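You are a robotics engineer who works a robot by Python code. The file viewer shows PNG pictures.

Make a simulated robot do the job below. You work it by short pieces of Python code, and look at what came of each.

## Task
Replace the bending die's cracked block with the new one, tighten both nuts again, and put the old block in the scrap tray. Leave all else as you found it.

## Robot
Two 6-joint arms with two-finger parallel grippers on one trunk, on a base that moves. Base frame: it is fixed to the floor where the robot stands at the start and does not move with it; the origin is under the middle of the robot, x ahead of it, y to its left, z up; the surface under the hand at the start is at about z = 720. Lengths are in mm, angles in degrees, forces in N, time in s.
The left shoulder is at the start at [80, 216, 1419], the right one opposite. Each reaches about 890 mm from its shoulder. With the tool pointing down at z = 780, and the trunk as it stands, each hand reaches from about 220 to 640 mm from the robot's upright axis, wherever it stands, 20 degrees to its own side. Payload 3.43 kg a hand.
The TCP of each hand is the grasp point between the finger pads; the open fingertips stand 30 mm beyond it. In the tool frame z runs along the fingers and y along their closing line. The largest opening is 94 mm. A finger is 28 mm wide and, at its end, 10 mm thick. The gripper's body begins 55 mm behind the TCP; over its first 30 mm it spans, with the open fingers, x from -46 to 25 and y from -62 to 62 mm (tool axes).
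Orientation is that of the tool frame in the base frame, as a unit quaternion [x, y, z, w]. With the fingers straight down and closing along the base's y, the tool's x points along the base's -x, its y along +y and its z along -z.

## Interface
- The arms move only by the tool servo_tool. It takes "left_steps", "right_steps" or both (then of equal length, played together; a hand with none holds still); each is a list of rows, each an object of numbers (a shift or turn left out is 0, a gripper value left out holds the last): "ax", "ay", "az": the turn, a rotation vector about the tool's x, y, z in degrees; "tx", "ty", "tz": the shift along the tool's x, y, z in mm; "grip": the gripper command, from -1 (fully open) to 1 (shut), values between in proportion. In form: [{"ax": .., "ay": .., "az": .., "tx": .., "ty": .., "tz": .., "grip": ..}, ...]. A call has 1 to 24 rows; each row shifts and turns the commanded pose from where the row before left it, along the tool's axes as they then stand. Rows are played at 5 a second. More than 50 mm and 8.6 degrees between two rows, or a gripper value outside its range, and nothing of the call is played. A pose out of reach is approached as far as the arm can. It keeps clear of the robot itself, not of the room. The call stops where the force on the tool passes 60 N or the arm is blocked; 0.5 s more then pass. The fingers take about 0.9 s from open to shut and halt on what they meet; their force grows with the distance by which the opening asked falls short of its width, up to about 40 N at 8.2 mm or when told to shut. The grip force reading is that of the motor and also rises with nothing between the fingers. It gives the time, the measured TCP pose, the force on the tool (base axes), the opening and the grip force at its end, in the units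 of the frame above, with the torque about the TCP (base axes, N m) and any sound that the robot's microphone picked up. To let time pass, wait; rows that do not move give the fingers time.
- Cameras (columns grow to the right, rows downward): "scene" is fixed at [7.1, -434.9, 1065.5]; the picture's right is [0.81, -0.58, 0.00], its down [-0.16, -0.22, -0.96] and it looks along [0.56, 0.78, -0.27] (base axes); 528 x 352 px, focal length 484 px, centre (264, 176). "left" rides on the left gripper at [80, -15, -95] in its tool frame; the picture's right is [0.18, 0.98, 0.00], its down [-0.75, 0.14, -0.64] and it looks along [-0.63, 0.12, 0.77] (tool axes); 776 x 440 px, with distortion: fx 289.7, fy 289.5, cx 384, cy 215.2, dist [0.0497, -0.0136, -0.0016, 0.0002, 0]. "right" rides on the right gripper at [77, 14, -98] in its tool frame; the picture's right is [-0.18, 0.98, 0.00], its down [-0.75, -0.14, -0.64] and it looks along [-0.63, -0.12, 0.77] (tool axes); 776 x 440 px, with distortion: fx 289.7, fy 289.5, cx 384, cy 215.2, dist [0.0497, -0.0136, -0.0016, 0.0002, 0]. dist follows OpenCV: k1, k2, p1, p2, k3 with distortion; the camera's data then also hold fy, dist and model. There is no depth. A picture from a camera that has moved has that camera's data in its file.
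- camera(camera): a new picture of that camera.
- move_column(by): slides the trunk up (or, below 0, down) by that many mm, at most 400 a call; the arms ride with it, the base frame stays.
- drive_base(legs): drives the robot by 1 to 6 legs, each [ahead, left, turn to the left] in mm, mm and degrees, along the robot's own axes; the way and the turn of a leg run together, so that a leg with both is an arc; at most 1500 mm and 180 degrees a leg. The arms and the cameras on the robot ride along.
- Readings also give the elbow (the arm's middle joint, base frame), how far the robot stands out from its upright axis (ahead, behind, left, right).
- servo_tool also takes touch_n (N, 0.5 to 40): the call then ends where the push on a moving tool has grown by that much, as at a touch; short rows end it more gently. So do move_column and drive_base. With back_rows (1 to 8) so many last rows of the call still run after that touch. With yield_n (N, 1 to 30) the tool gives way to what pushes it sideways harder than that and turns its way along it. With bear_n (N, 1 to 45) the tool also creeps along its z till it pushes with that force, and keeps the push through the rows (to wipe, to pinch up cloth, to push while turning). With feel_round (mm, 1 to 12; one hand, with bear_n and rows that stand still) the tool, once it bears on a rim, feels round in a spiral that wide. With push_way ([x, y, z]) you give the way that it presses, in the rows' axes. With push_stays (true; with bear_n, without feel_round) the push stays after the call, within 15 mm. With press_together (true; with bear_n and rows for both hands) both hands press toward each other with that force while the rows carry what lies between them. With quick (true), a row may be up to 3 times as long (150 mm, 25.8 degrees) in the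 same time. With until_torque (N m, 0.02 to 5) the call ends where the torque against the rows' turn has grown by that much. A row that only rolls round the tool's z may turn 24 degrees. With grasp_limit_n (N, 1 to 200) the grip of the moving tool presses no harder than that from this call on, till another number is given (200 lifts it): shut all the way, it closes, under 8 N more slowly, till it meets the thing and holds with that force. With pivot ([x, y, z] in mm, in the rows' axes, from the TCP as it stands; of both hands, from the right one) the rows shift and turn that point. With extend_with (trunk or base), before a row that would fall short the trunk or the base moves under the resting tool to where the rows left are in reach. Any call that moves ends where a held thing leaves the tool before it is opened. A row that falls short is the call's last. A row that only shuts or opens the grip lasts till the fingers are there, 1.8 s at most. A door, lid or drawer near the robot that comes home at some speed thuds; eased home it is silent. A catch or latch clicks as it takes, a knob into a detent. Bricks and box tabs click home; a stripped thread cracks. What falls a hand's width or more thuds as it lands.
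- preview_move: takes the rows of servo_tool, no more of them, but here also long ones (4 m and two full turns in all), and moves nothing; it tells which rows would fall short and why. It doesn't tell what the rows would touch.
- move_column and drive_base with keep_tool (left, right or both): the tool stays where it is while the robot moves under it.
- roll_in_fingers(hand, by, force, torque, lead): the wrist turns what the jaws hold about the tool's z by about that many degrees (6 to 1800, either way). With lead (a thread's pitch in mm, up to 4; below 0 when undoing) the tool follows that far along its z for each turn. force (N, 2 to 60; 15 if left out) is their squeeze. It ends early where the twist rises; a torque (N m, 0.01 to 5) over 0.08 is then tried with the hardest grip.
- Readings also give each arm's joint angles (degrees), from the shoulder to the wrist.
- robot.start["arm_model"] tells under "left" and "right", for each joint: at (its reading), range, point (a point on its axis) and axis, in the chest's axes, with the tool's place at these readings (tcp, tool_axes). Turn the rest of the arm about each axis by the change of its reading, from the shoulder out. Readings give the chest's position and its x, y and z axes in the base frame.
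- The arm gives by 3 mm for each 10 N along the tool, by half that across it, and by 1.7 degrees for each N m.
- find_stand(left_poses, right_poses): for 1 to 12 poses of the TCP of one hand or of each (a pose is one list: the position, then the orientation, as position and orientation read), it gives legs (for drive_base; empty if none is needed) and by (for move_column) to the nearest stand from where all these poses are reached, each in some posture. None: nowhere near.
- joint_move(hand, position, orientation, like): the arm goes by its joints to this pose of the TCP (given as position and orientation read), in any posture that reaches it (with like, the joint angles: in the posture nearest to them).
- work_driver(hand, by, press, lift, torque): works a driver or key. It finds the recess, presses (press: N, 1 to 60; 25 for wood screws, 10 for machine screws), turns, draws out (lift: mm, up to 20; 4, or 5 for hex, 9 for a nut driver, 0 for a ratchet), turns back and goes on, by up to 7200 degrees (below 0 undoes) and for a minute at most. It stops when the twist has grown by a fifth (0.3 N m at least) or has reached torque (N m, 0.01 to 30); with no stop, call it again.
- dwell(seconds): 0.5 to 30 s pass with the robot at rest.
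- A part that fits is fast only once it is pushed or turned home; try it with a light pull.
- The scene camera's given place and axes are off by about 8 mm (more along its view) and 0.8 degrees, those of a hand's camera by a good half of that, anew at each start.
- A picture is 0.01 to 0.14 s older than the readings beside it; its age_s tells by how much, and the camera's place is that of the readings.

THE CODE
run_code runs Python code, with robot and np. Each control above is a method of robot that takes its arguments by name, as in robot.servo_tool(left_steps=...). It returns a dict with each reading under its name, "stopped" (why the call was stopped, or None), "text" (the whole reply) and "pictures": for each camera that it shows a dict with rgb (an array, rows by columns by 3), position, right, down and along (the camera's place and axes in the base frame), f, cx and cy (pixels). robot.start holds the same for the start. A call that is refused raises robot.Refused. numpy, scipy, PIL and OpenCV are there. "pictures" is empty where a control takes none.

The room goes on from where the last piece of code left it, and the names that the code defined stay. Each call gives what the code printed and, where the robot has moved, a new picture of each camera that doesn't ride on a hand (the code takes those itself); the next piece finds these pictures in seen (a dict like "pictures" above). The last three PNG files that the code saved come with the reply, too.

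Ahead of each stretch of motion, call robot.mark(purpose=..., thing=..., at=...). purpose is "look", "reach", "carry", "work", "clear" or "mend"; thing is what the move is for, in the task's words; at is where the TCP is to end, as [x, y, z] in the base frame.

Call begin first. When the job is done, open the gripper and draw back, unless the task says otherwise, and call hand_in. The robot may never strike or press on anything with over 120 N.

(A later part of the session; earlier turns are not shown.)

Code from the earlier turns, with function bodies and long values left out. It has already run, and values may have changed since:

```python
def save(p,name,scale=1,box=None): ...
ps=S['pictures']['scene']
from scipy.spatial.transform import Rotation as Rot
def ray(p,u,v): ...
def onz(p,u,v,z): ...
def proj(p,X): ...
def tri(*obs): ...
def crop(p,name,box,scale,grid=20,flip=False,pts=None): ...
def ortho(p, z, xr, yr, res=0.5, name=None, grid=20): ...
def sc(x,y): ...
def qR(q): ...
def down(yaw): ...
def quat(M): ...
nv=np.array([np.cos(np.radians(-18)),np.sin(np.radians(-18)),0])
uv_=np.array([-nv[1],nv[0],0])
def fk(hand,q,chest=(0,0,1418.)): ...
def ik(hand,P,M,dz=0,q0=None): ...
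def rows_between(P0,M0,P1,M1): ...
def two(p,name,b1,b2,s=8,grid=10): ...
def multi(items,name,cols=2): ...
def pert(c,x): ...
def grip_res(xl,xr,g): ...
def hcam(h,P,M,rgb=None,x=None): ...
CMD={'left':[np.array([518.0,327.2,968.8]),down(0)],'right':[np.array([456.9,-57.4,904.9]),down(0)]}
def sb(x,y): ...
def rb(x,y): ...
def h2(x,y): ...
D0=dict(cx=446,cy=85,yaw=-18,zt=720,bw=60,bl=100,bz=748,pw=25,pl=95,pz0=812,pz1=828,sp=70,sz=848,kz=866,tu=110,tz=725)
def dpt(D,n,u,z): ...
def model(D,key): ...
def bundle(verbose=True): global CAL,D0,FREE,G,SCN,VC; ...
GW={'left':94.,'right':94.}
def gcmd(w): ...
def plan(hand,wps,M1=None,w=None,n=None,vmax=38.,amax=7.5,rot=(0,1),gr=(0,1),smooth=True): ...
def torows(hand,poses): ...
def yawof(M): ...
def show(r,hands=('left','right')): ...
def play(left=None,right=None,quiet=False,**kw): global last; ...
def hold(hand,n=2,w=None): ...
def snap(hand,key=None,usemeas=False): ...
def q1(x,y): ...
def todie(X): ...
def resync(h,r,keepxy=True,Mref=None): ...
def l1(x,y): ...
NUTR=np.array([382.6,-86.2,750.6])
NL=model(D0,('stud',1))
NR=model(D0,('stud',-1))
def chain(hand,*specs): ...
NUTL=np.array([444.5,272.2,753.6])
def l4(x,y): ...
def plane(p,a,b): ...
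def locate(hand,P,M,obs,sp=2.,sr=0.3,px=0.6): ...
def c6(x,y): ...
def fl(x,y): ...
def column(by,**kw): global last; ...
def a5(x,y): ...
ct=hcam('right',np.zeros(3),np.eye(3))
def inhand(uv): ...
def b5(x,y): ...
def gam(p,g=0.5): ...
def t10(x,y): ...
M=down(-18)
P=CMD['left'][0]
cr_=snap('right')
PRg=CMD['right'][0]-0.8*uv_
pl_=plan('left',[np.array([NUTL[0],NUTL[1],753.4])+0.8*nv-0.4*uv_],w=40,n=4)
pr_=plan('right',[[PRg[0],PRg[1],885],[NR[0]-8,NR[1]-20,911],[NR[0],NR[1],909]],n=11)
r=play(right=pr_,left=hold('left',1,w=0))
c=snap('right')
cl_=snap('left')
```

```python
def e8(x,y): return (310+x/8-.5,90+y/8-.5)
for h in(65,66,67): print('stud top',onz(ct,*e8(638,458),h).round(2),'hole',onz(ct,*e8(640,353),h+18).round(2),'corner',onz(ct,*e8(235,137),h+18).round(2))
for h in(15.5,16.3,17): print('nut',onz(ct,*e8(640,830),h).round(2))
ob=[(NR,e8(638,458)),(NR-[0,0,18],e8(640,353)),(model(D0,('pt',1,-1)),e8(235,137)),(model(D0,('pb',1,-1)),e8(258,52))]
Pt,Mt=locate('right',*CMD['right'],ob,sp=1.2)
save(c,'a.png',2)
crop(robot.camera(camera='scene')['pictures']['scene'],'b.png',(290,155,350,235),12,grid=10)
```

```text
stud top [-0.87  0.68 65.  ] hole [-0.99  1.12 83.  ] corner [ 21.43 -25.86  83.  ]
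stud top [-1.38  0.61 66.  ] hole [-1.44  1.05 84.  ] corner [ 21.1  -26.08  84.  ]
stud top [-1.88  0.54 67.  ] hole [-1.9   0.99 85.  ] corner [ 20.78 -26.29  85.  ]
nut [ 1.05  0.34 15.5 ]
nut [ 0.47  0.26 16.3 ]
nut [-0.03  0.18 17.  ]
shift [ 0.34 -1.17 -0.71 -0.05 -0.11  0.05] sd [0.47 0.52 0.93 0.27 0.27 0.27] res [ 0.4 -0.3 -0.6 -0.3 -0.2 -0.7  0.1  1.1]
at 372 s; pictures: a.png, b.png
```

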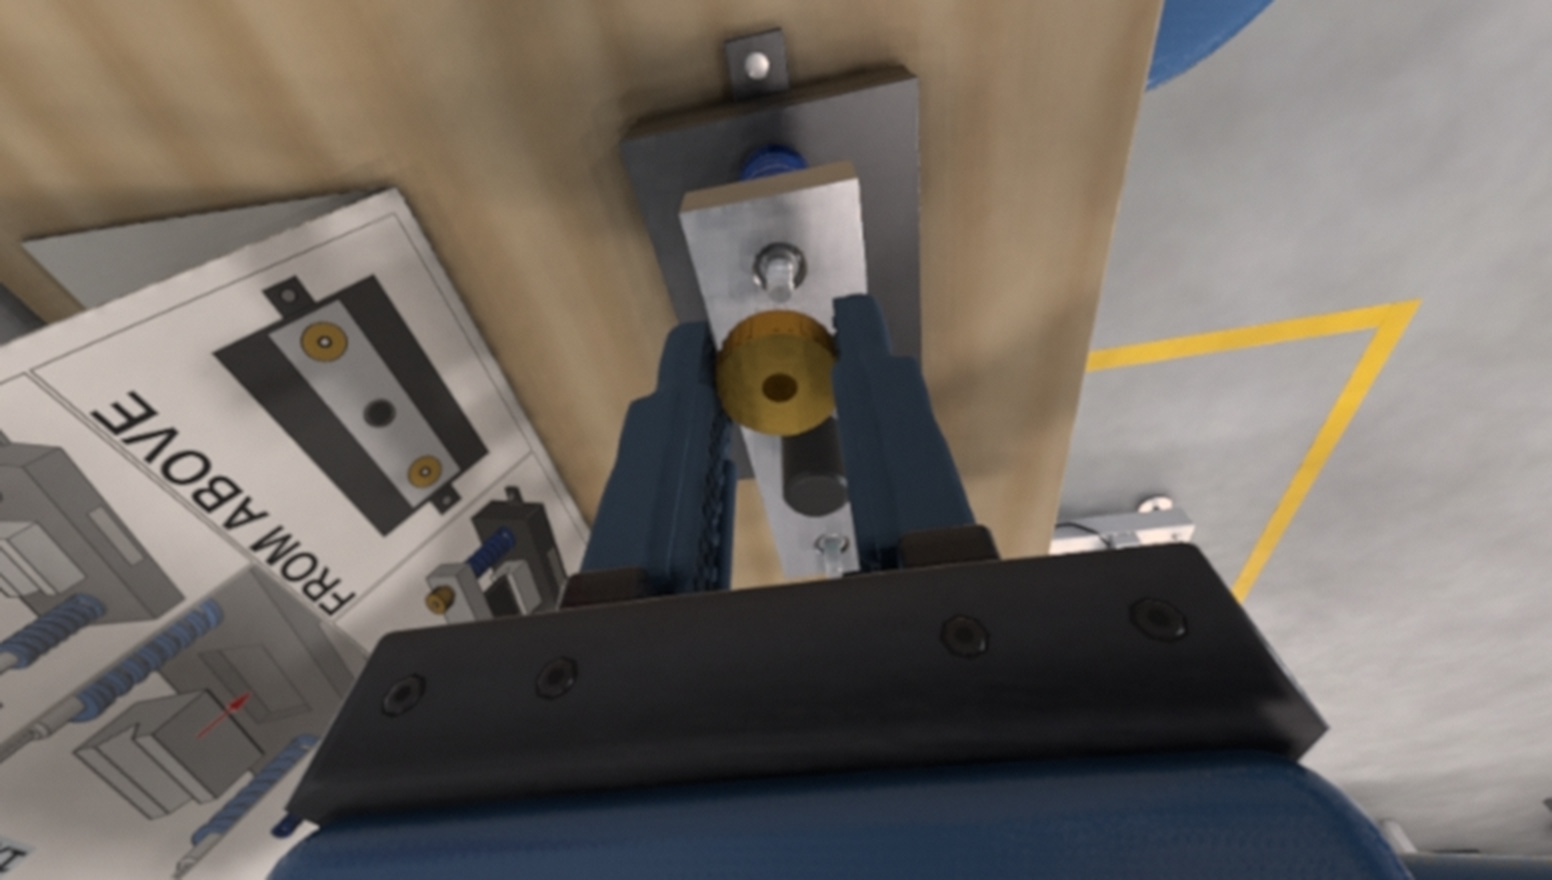

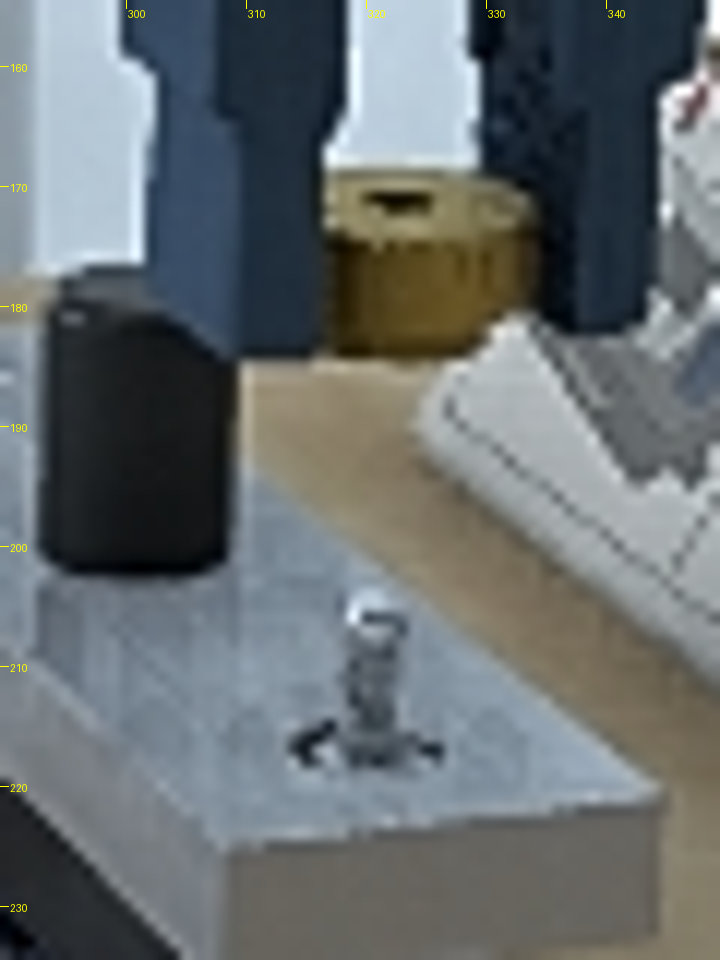

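```python
def zon(p,u,v,XY):
    o,d=ray(p,u,v);t=((np.array(XY[:2])-o[:2])@d[:2])/(d[:2]@d[:2]);X=o+t*d;return X
Xn=zon(SCN,322.6,171.3,NR-1.5*uv_);Xs=zon(SCN,*sc(917,316),NR);print(Xn,Xs,Xn[2]-Xs[2])
dz=Xn[2]-Xs[2];hn=16.5
a=onz(ct,*e8(640,830),hn);b=onz(ct,*e8(638,458),hn+dz);off=b-a;print(off)
M=CMD['right'][1]
P=CMD['right'][0]+M@np.array([off[0]*0.85,off[1]*0.7,0])
gap=dz-16;print('gap',gap)
r=play(right=plan('right',[P-[0,0,gap-4]],n=4),quiet=True)
c=snap('right');crop(c,'a.png',(310,90,470,230),6,grid=10)
crop(robot.camera(camera='scene')['pictures']['scene'],'b.png',(290,165,350,235),12,grid=10)
show(r,['right'])
```

```text
[428.86679768  20.69386824 890.97455748] [429.03050245  22.39420281 843.27310302] 47.701454452860844
[-0.79906912  0.50850414 47.70145445]
gap 31.701454452860844
  cam-given TCP est [430.   21.8 880.2] used [429.1  23.  881.3]
t 373.7 stopped: None | chest z 1418.7
  right [429.2  22.1 880.3] yaw 71.9 zaxis [ 0.001  0.008 -1.   ] err [ 0.1 -0.9 -1. ] F [-0.5, 0.9, -1.1] T [-0.02, -0.02, 0.02] w 29.0 gf 40.2 q [-34.1, 10.5, 0.0, 89.4, 0.3, -99.6, -37.8]
  > right joints allow a turn about the tool's z of: [210.0, -130.0]
at 374 s; pictures: scene, a.png, b.png
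```

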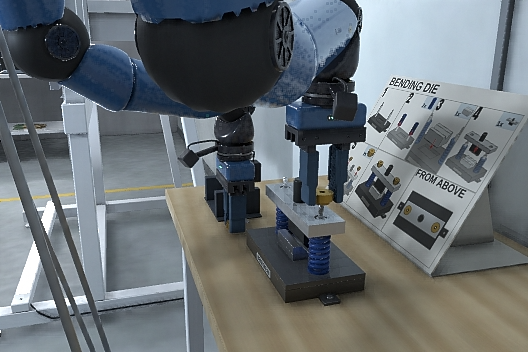

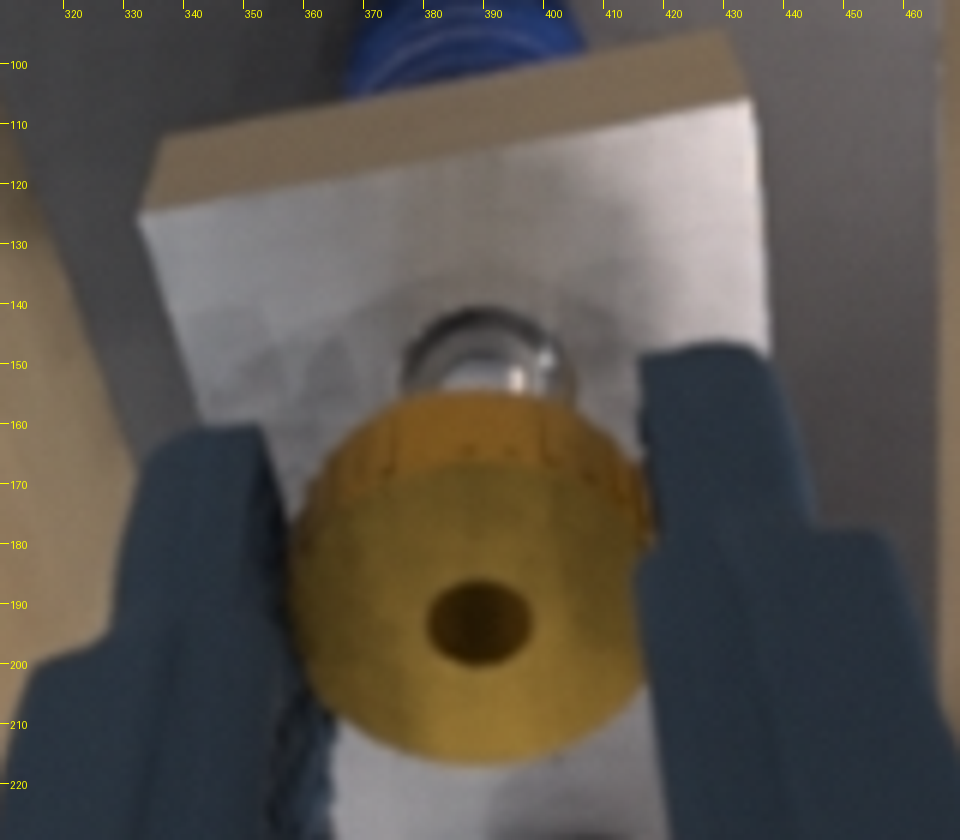

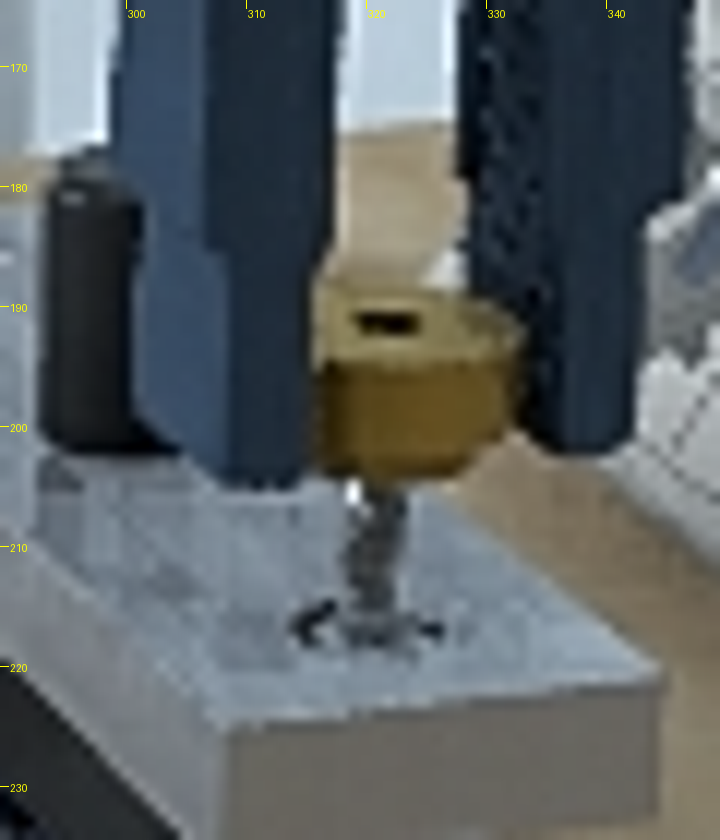

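```python
def e6(x,y): return (310+x/6-.5,90+y/6-.5)
ob=[(model(D0,('pt',1,-1)),e6(137,216)),(model(D0,('pb',1,-1)),e6(162,135)),(model(D0,('pt',-1,-1)),e6(753,99)),(model(D0,('pb',-1,-1)),e6(728,30))]
Pt,Mt=locate('right',*CMD['right'],ob,sp=1.2);print(todie(Pt))
for h in(54,55,56):
    a=onz(ct,*e6(137,216),h);b=onz(ct,*e6(753,99),h);print(h,((a+b)/2).round(2),np.linalg.norm(a-b).round(2),onz(ct,*e6(403,385),h).round(2),onz(ct,*e6(578,385),h).round(2),onz(ct,*e6(486,307),h).round(2))
print(proj(SCN,[NR,NR+[0,0,20]]),(290+387/12-.5,165+322/12-.5),(290+376/12-.5,165+520/12-.5))
crop(c,'a.png',(365,130,415,170),24,grid=5,pts=proj(ct,[[4*np.cos(t),4*np.sin(t),55] for t in np.linspace(0,6.28,16)]+[[8.5*np.cos(t),8.5*np.sin(t),55] for t in np.linspace(0,6.28,24)]))
```

```text
shift [ 0.85 -1.51 -1.62  0.01 -0.14  0.11] sd [0.35 0.39 0.72 0.28 0.27 0.23] res [ 0.5 -1.   0.1  1.1 -0.6 -0.3 -0.3 -0. ]
[  0.9 -72.8 879.7]
54 [22.15  1.06 54.  ] 53.68 [ 1.84 -6.22 54.  ] [-1.25  9.93 54.  ] [ 8.1   2.79 54.  ]
55 [21.77  0.98 55.  ] 54.05 [ 1.31 -6.34 55.  ] [-1.8   9.92 55.  ] [ 7.62  2.72 55.  ]
56 [21.38  0.91 56.  ] 54.41 [ 0.79 -6.47 56.  ] [-2.34  9.9  56.  ] [ 7.14  2.66 56.  ]
[[320.60552551 204.95136832]
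 [321.16111075 191.01452651]] (321.75, 191.33333333333334) (320.8333333333333, 207.83333333333334)
at 374 s; pictures: a.png
```

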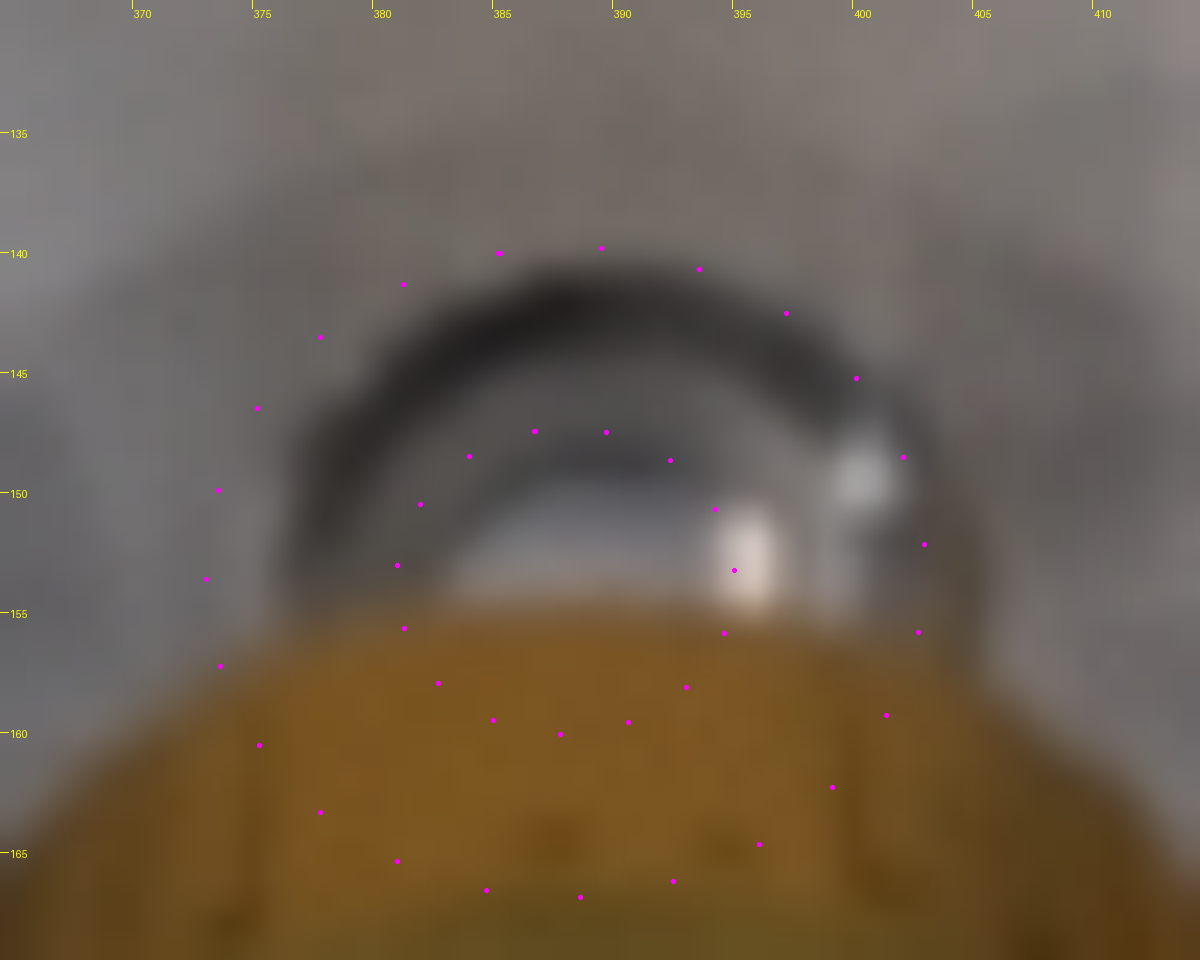

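```python
M=CMD['right'][1];P=CMD['right'][0]+M@np.array([-0.7,0.9,0]);print(P)
r=play(right=[(P-[0,0,d],M,None) for d in (0.5,2,3.5,5,7,9,11,13,14.5,16,17.5,19,20.5)],touch_n=4)
c=snap('right',usemeas=True);crop(c,'a.png',(310,110,470,230),6,grid=10)
crop(robot.camera(camera='scene')['pictures']['scene'],'b.png',(290,165,350,235),12,grid=10)
```

```text
[428.41306615  23.95651374 881.29854555]
t 376.7 stopped: stopped in row 13 (right hand): the force on the tool changed by as much as was asked; the commanded pose now lies on the row's line, as far along as the tool got | chest z 1418.7
  right [428.3  21.8 866.9] yaw 71.9 zaxis [ 0.001  0.008 -1.   ] err [0. 0. 0.] F [-1.6, -0.6, 1.3] T [0.0, 0.01, -0.01] w 29.0 gf 39.9 q [-34.2, 10.3, 0.0, 86.8, 0.3, -96.8, -37.7]
  > right joints allow a turn about the tool's z of: [210.0, -130.0]
  > stopped in row 13 (right hand): the force on the tool changed by as much as was asked; the commanded pose now lies on the row's line, as far along as the tool got
  cam-given TCP est [428.5  21.6 864.3] used [428.3  21.8 866.9]
at 377 s; pictures: scene, a.png, b.png
```

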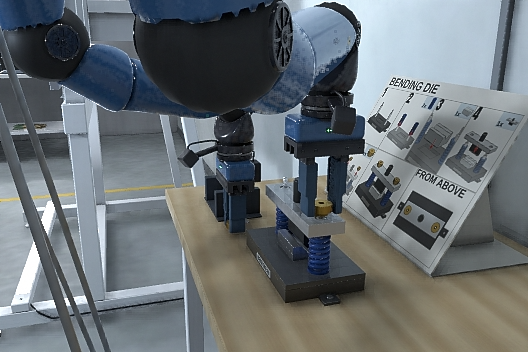

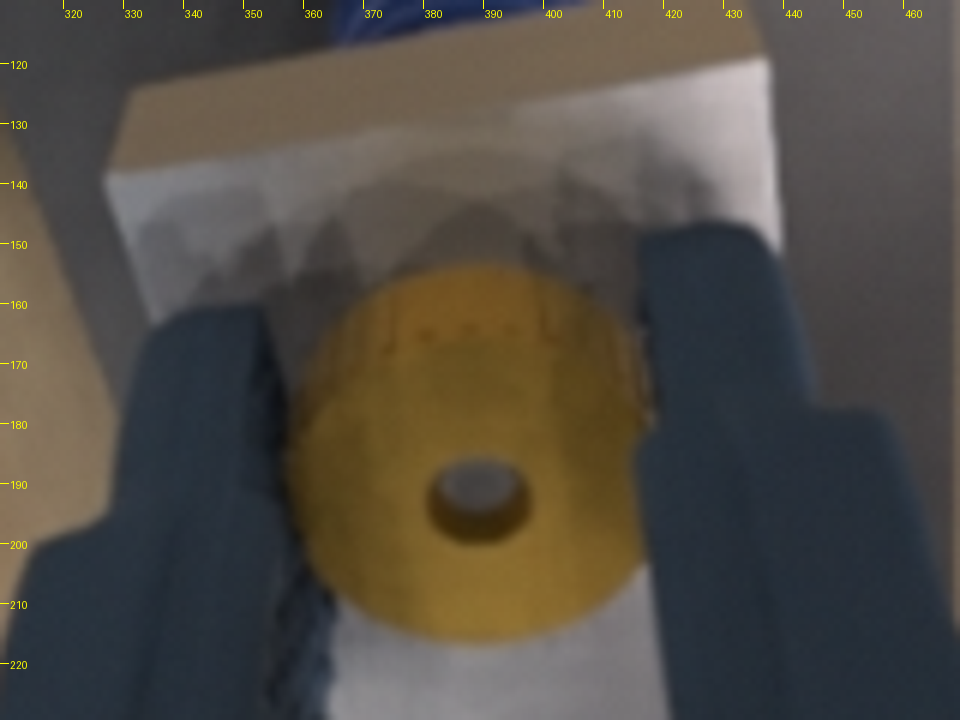

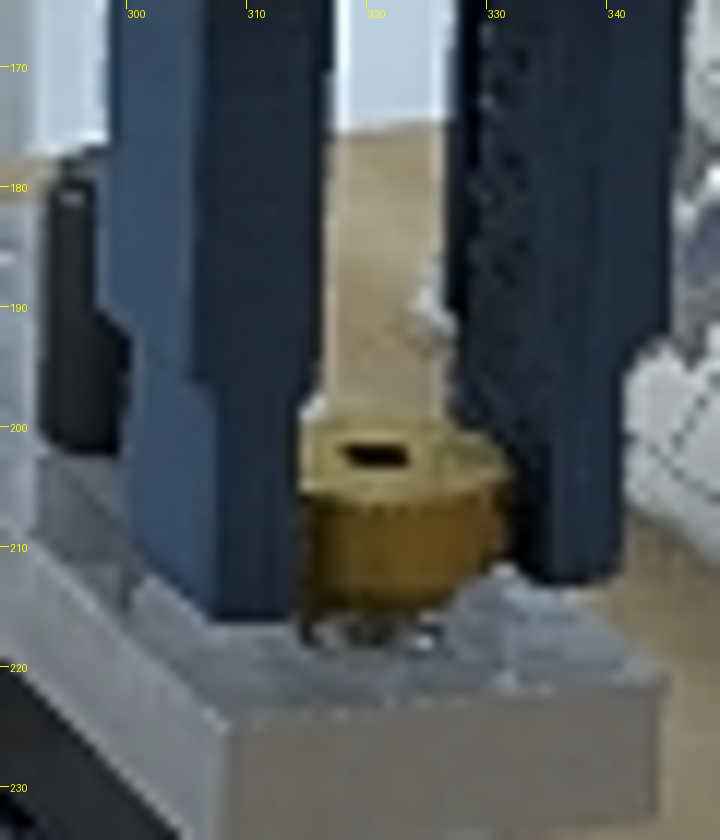

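```python
robot.mark(purpose='work',thing='right nut',at=[429.2,22.4,859])
r=robot.roll_in_fingers(hand='right',by=1800,force=20,torque=0.4,lead=1.25);last=r;totR=r['fingers rolled']
show(r,['right']);print(totR)
c=snap('right',usemeas=True);crop(c,'a.png',(310,110,470,230),6,grid=10)
crop(robot.camera(camera='scene')['pictures']['scene'],'b.png',(290,165,350,235),12,grid=10)
```

```text
t 436.8 stopped: None | chest z 1418.7
  right [428.5  22.6 861.5] yaw -118.4 zaxis [ 0.005 -0.001 -1.   ] err [ 0.2  0.8 -5.4] F [-0.3, 0.6, -0.6] T [0.01, 0.02, -0.02] w 45.3 gf 0.0 q [-34.5, 10.3, 0.0, 86.1, -0.3, -96.3, 152.9]
  > fingers rolled: 1090.0
  > strokes: 7
1090.0
  cam-given TCP est [429.7  22.6 861. ] used [428.5  22.6 861.5]
at 437 s; pictures: scene, a.png, b.png
```

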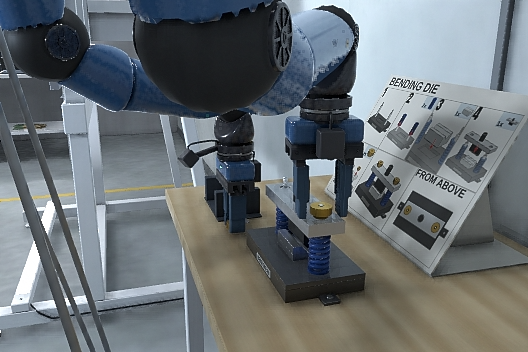

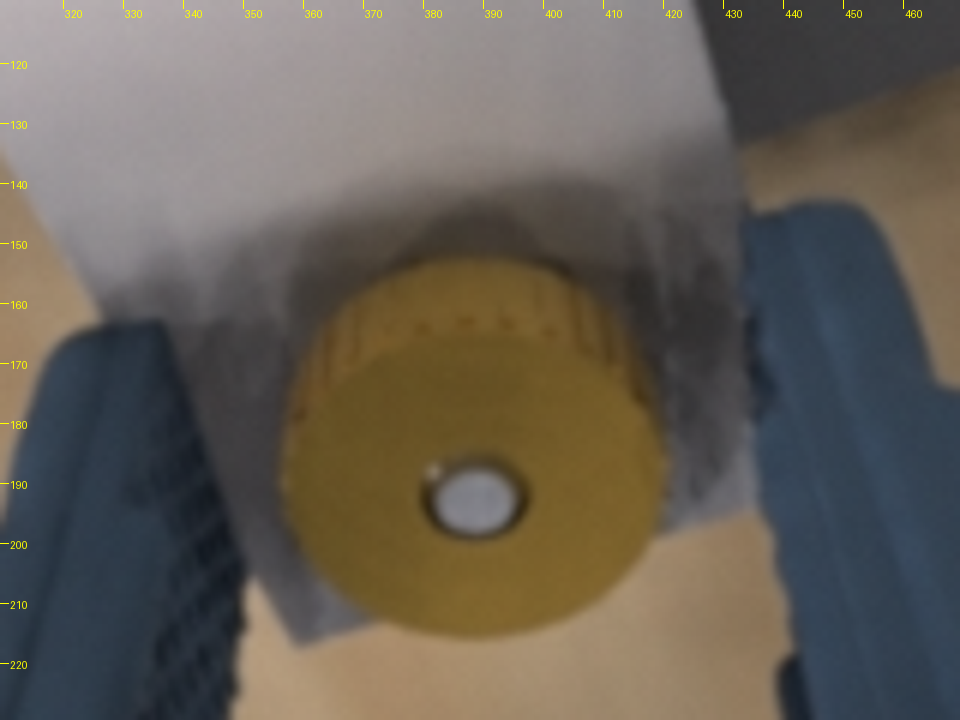

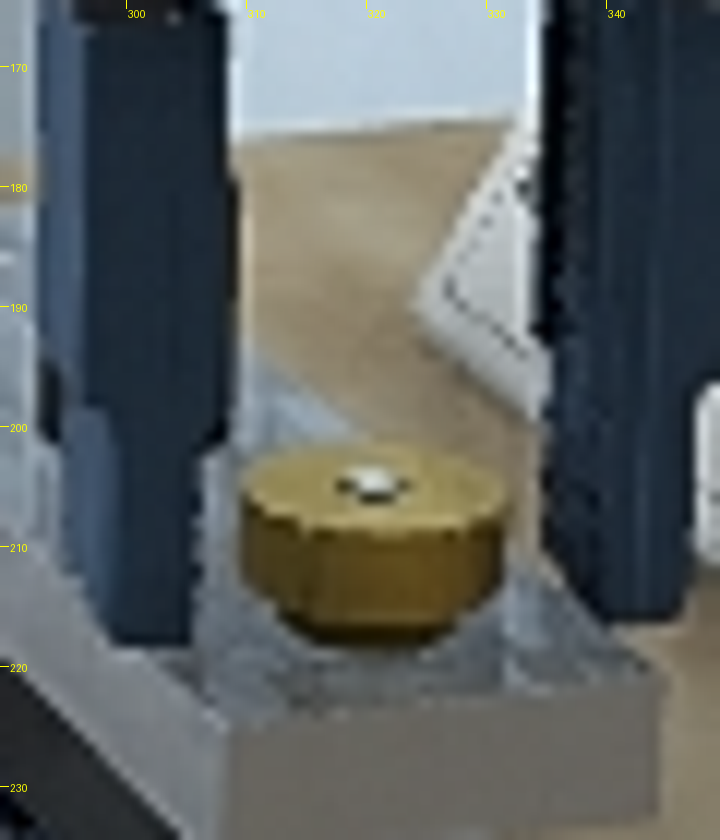

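```python
r=robot.roll_in_fingers(hand='right',by=900,force=20,torque=0.4,lead=1.25);last=r;totR+=r['fingers rolled']
show(r,['right']);print(totR)
c=snap('right',usemeas=True);crop(c,'a.png',(310,110,470,230),6,grid=10)
s5=robot.camera(camera='scene')['pictures']['scene']
multi([(s5,(290,180,350,240),12,10),(ps,(290,180,350,240),12,10)],'b.png')
```

```text
t 483.9 stopped: the twist at the wrist rose to the torque asked for | chest z 1418.7
  right [428.5  22.9 858.2] yaw -87.6 zaxis [-0.004 -0.007 -1.   ] err [ 0.2  1.1 -8.7] F [0.6, 0.0, 0.2] T [0.04, -0.01, -0.02] w 45.2 gf 0.0 q [-34.6, 10.7, 0.0, 84.9, -0.4, -96.0, 122.1]
  > fingers rolled: 500.0
  > strokes: 5
  > stopped: the twist at the wrist rose to the torque asked for
1590.0
  cam-given TCP est [429.   22.1 858.3] used [428.5  22.9 858.2]
at 484 s; pictures: scene, a.png, b.png
```

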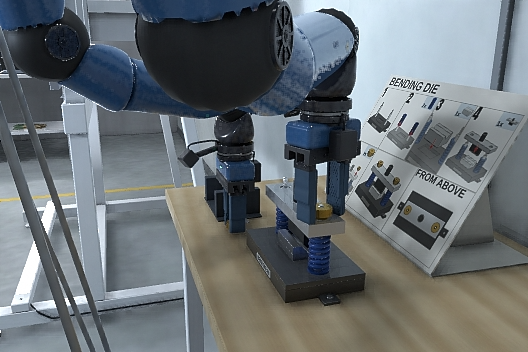

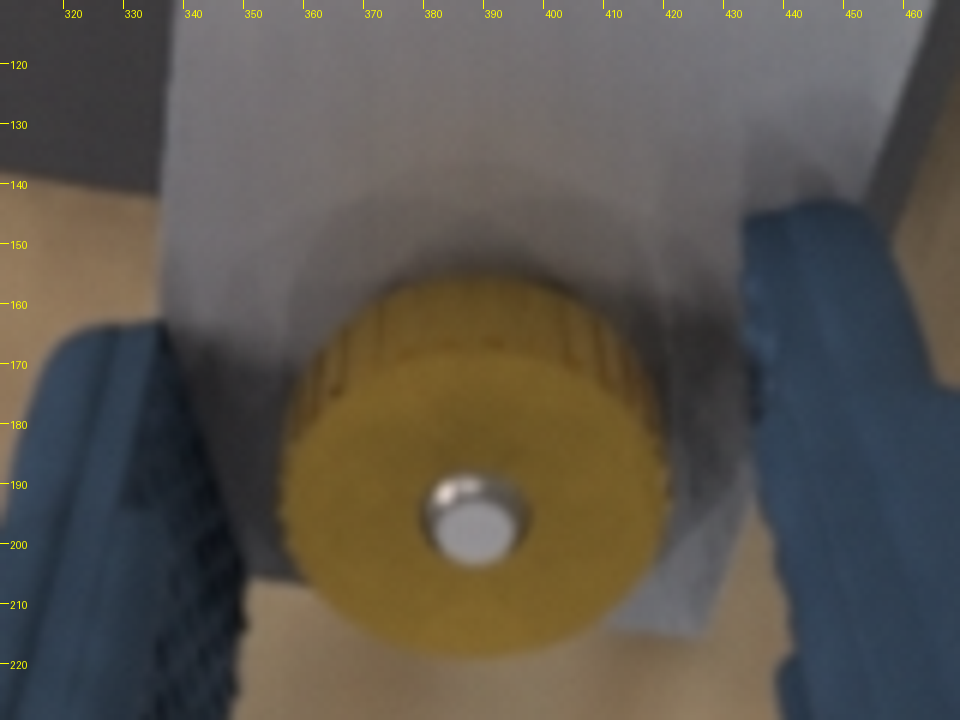

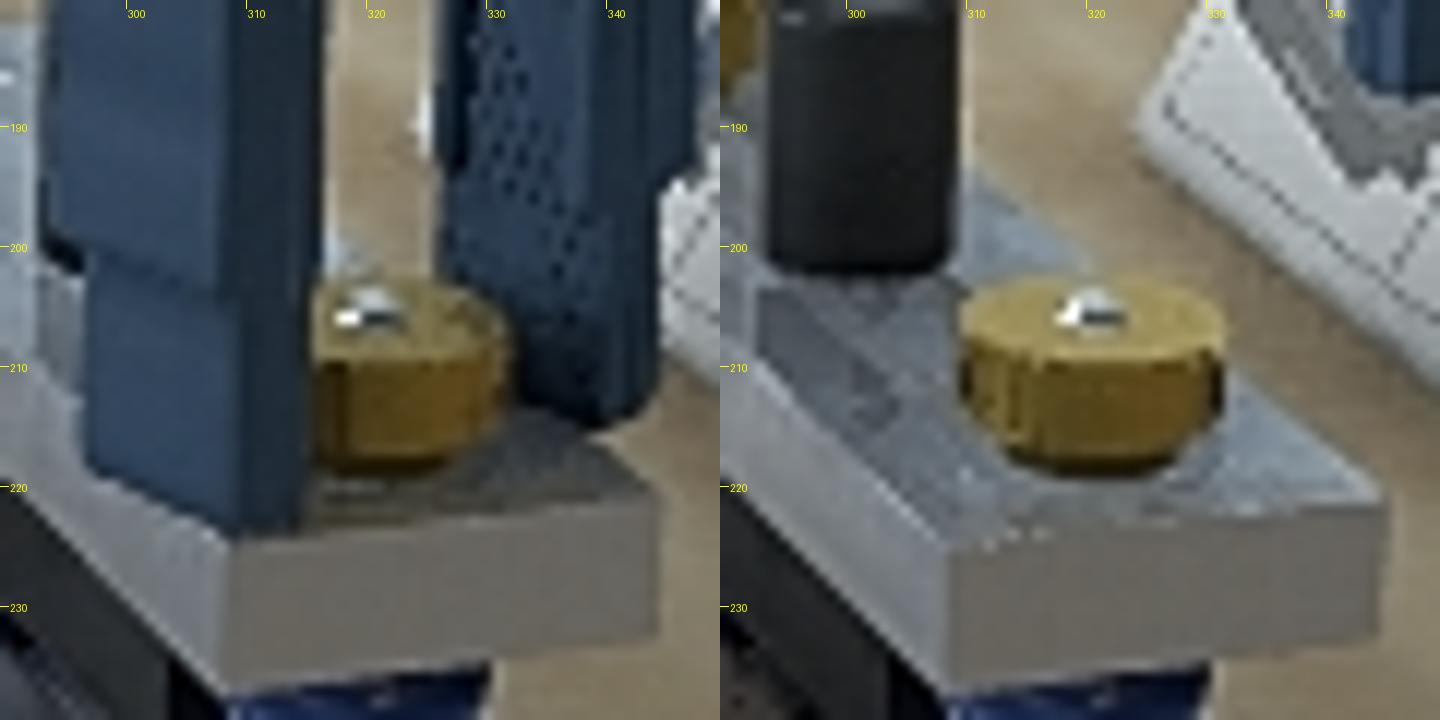

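```python
CMD['right']=[np.array([428.8,22.5,858.2]),down(-87.6)];GW['right']=45
CMD['left']=[np.array([443.8,271.9,753.3]),Rot.from_rotvec([0.1,0.35,0],degrees=True).as_matrix()@down(-18.1)];GW['left']=0
robot.mark(purpose='carry',thing='left nut',at=[float(NL[0]),float(NL[1]),865])
pr_=plan('right',[[428.8,22.5,905],[450,-110,920],[500,-230,930]],down(-40),w=94,n=15,rot=(0.15,1),gr=(0.3,0.9))
pl_=hold('left',2)+plan('left',[[443.8,271.9,885],[NL[0]-5,NL[1]+22,912],[NL[0],NL[1],910]],down(-18),n=13)
for a,b in zip(pr_,pl_): print(todie(a[0]),todie(b[0]))
t=robot.preview_move(left_steps=torows('left',pl_),right_steps=torows('right',pr_))['text'];print(t)
if t.startswith('every'):
    r=play(left=pl_,right=pr_)
    c=snap('left');crop(c,'a.png',(310,70,470,210),8,grid=10,pts=proj(c,[NL,NL-[0,0,18]]))
    s6=robot.camera(camera='scene')['pictures']['scene'];crop(s6,'b.png',(255,130,315,210),12,grid=10,pts=proj(SCN,[NL,NL+[0,0,49]]))
```

```text
[-5.000e-01 -7.220e+01  8.618e+02] [-63.1 169.6 753.3]
[-5.000e-01 -7.220e+01  8.726e+02] [-63.1 169.6 753.3]
[-2.000e-01 -7.280e+01  8.906e+02] [-63.1 169.6 757.1]
[  7.7 -88.2 907. ] [-63.1 169.6 768.5]
[  19.9 -112.2  910. ] [-63.1 169.6 787.6]
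[  32.2 -136.1  913. ] [-63.1 169.6 812.1]
[  44.4 -160.1  916. ] [-63.1 169.6 836.9]
[  57.9 -183.4  918.8] [-62.3 168.4 861.5]
[  73.2 -205.5  921.3] [-55.5 158.2 882.7]
[  90.3 -226.4  923.5] [-43.9 140.6 895. ]
[ 107.8 -246.9  925.6] [-30.8 120.7 901.9]
[ 124.1 -265.9  927.5] [-17.8 101.  908.7]
[ 135.8 -279.5  928.9] [ -7.8  85.1 911.2]
[ 142.8 -287.7  929.7] [ -1.9  75.4 910.3]
[ 145.1 -290.5  930. ] [ -0.   72.1 910. ]
every row is in reach
t 487.3 stopped: None | chest z 1418.7
  left [473.5 158.7 911.3] yaw -18.1 zaxis [-0.004  0.003 -1.   ] err [-0.3 -1.   1.3] F [0.1, -0.6, -1.0] T [-0.04, -0.03, 0.02] w 28.2 gf 39.7 q [-8.2, 7.3, 0.0, 98.7, -0.1, -106.2, -9.9]
  right [ 501.7 -229.9  932.4] yaw -40.0 zaxis [-0.008 -0.01  -1.   ] err [1.7 0.1 2.4] F [0.3, 0.2, -0.1] T [-0.01, -0.01, 0.01] w 94.1 gf 0.0 q [1.7, 11.6, 0.0, 97.2, -0.6, -109.2, 38.2]
  > left joints allow a turn about the tool's z of: [160.0, -180.0]
  > right joints allow a turn about the tool's z of: [130.0, -210.0]
  cam-given TCP est [472.8 160.2 908.3] used [473.8 159.7 910. ]
at 487 s; pictures: scene, a.png, b.png
```

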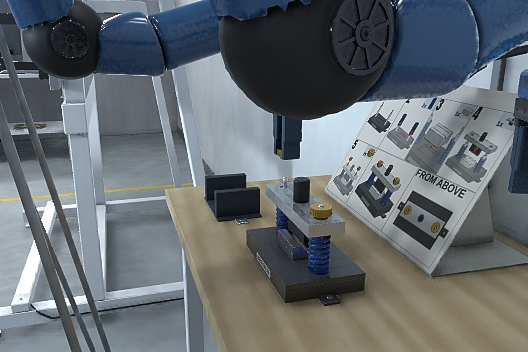

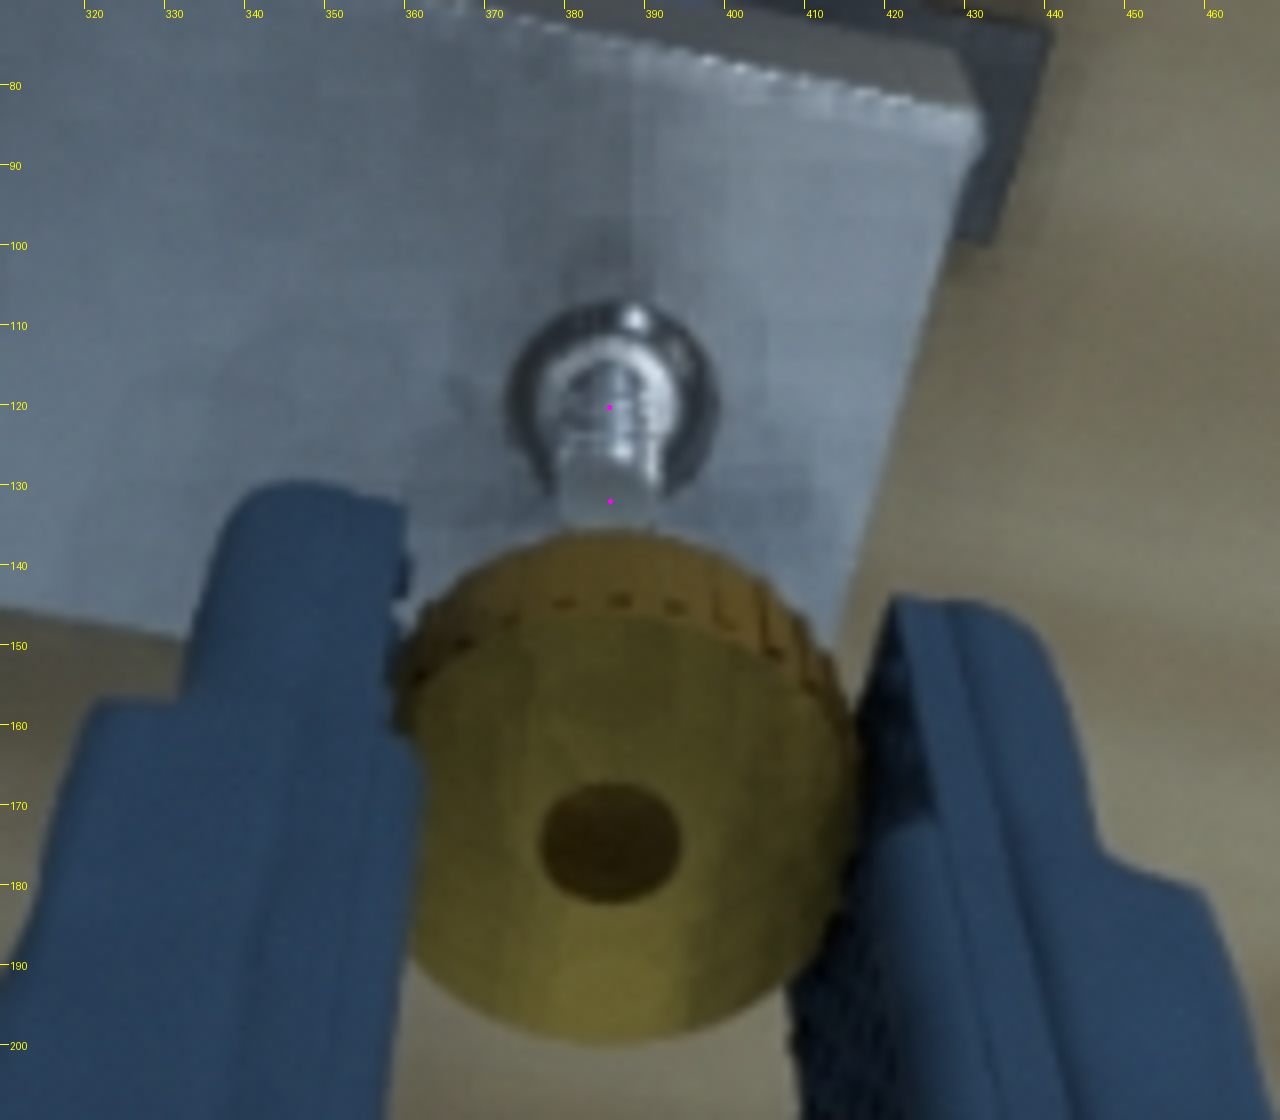

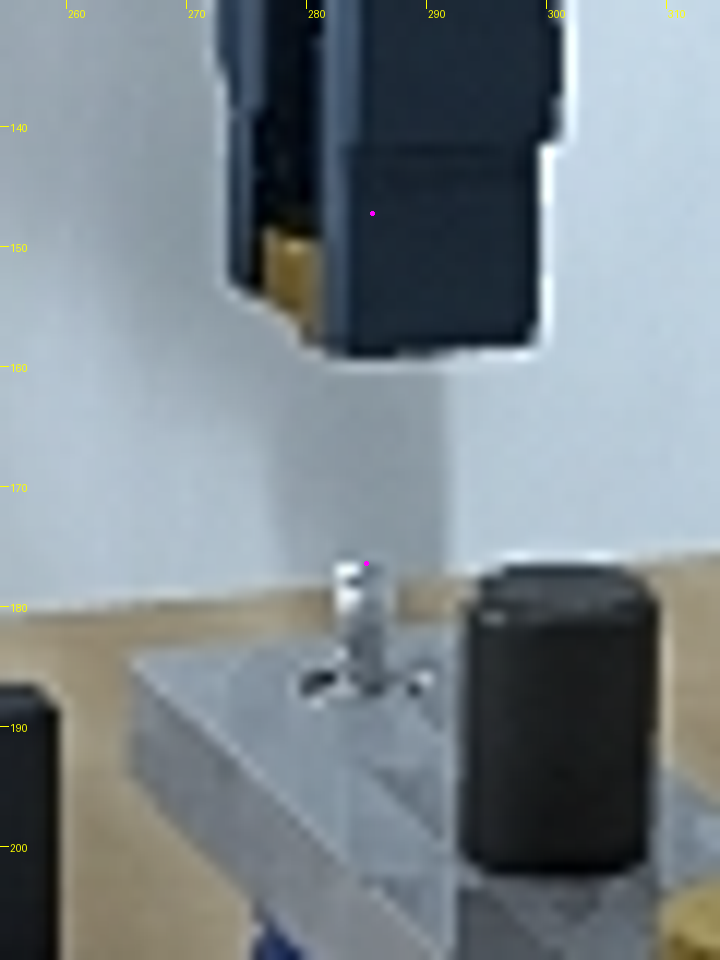

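```python
ctl=hcam('left',np.zeros(3),np.eye(3))
print('nut',onz(ctl,310+611/8-.5,70+843/8-.5,18.2).round(2))
r=play(left=plan('left',[[NL[0],NL[1],881.5]],n=4))
c=snap('left');crop(c,'a.png',(360,110,410,150),24,grid=5,pts=proj(ctl,[[4*np.cos(t),4*np.sin(t),56.5] for t in np.linspace(0,6.28,16)]+[[8.2*np.cos(t),8.2*np.sin(t),56.5] for t in np.linspace(0,6.28,24)]))
s6=robot.camera(camera='scene')['pictures']['scene'];crop(s6,'b.png',(255,140,315,210),12,grid=10,pts=proj(SCN,[NL+15*np.array([-0.813,0.582,0])+[0,0,z] for z in(10,20)]))
```

```text
nut [ 0.33 -0.13 18.2 ]
t 488.5 stopped: None | chest z 1418.7
  left [473.4 158.9 880.8] yaw -18.1 zaxis [-0.004  0.003 -1.   ] err [-0.4 -0.8 -0.7] F [-0.4, 0.3, -0.6] T [0.01, 0.0, -0.01] w 28.2 gf 39.7 q [-8.1, 6.7, 0.0, 94.2, -0.1, -101.1, -9.9]
  > left joints allow a turn about the tool's z of: [160.0, -180.0]
  cam-given TCP est [473.3 159.3 881.2] used [473.8 159.7 881.5]
at 488 s; pictures: scene, a.png, b.png
```

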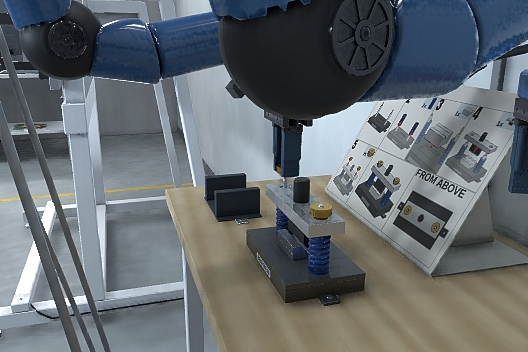

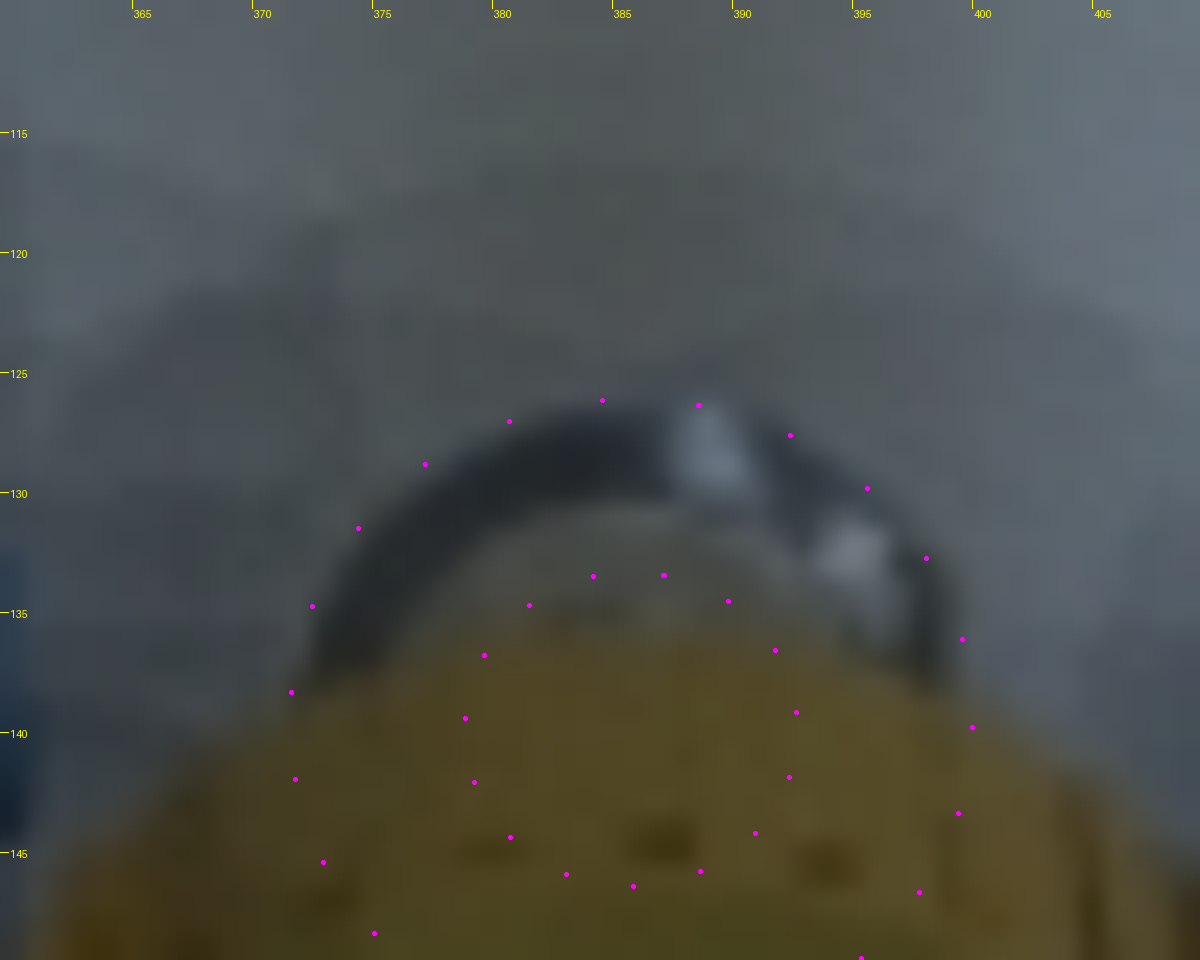

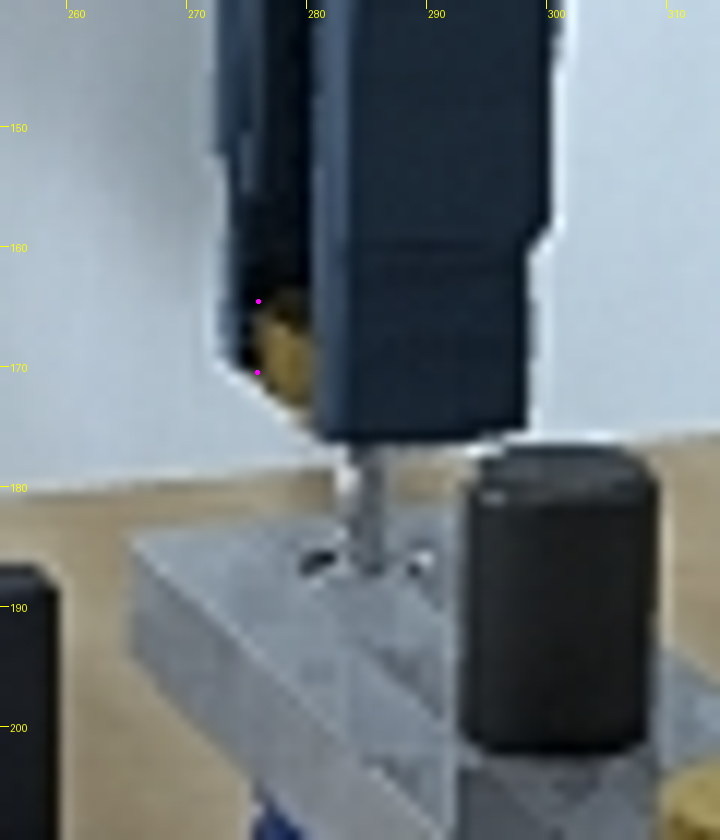

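```python
M=CMD['left'][1];P=CMD['left'][0]+0.2*nv
r=play(left=[(P-[0,0,d],M,None) for d in (1.5,3,4.5,6,8,10,12,14,15.5,17,18.5,20,21.5)],touch_n=4)
c=snap('left',usemeas=True);crop(c,'a.png',(310,90,470,210),6,grid=10)
crop(robot.camera(camera='scene')['pictures']['scene'],'b.png',(255,140,315,210),12,grid=10)
```

```text
t 491.2 stopped: stopped in row 11 (left hand): the force on the tool changed by as much as was asked; the commanded pose now lies on the row's line, as far along as the tool got | chest z 1418.7
  left [473.7 159.4 865.5] yaw -18.1 zaxis [-0.006  0.003 -1.   ] err [0. 0. 0.] F [-0.3, 0.1, 1.3] T [0.01, 0.09, 0.0] w 28.2 gf 40.2 q [-8.1, 6.6, 0.0, 91.6, -0.1, -98.5, -9.9]
  > left joints allow a turn about the tool's z of: [160.0, -180.0]
  > stopped in row 11 (left hand): the force on the tool changed by as much as was asked; the commanded pose now lies on the row's line, as far along as the tool got
  cam-given TCP est [472.9 160.4 864.9] used [473.7 159.4 865.5]
at 491 s; pictures: scene, a.png, b.png
```

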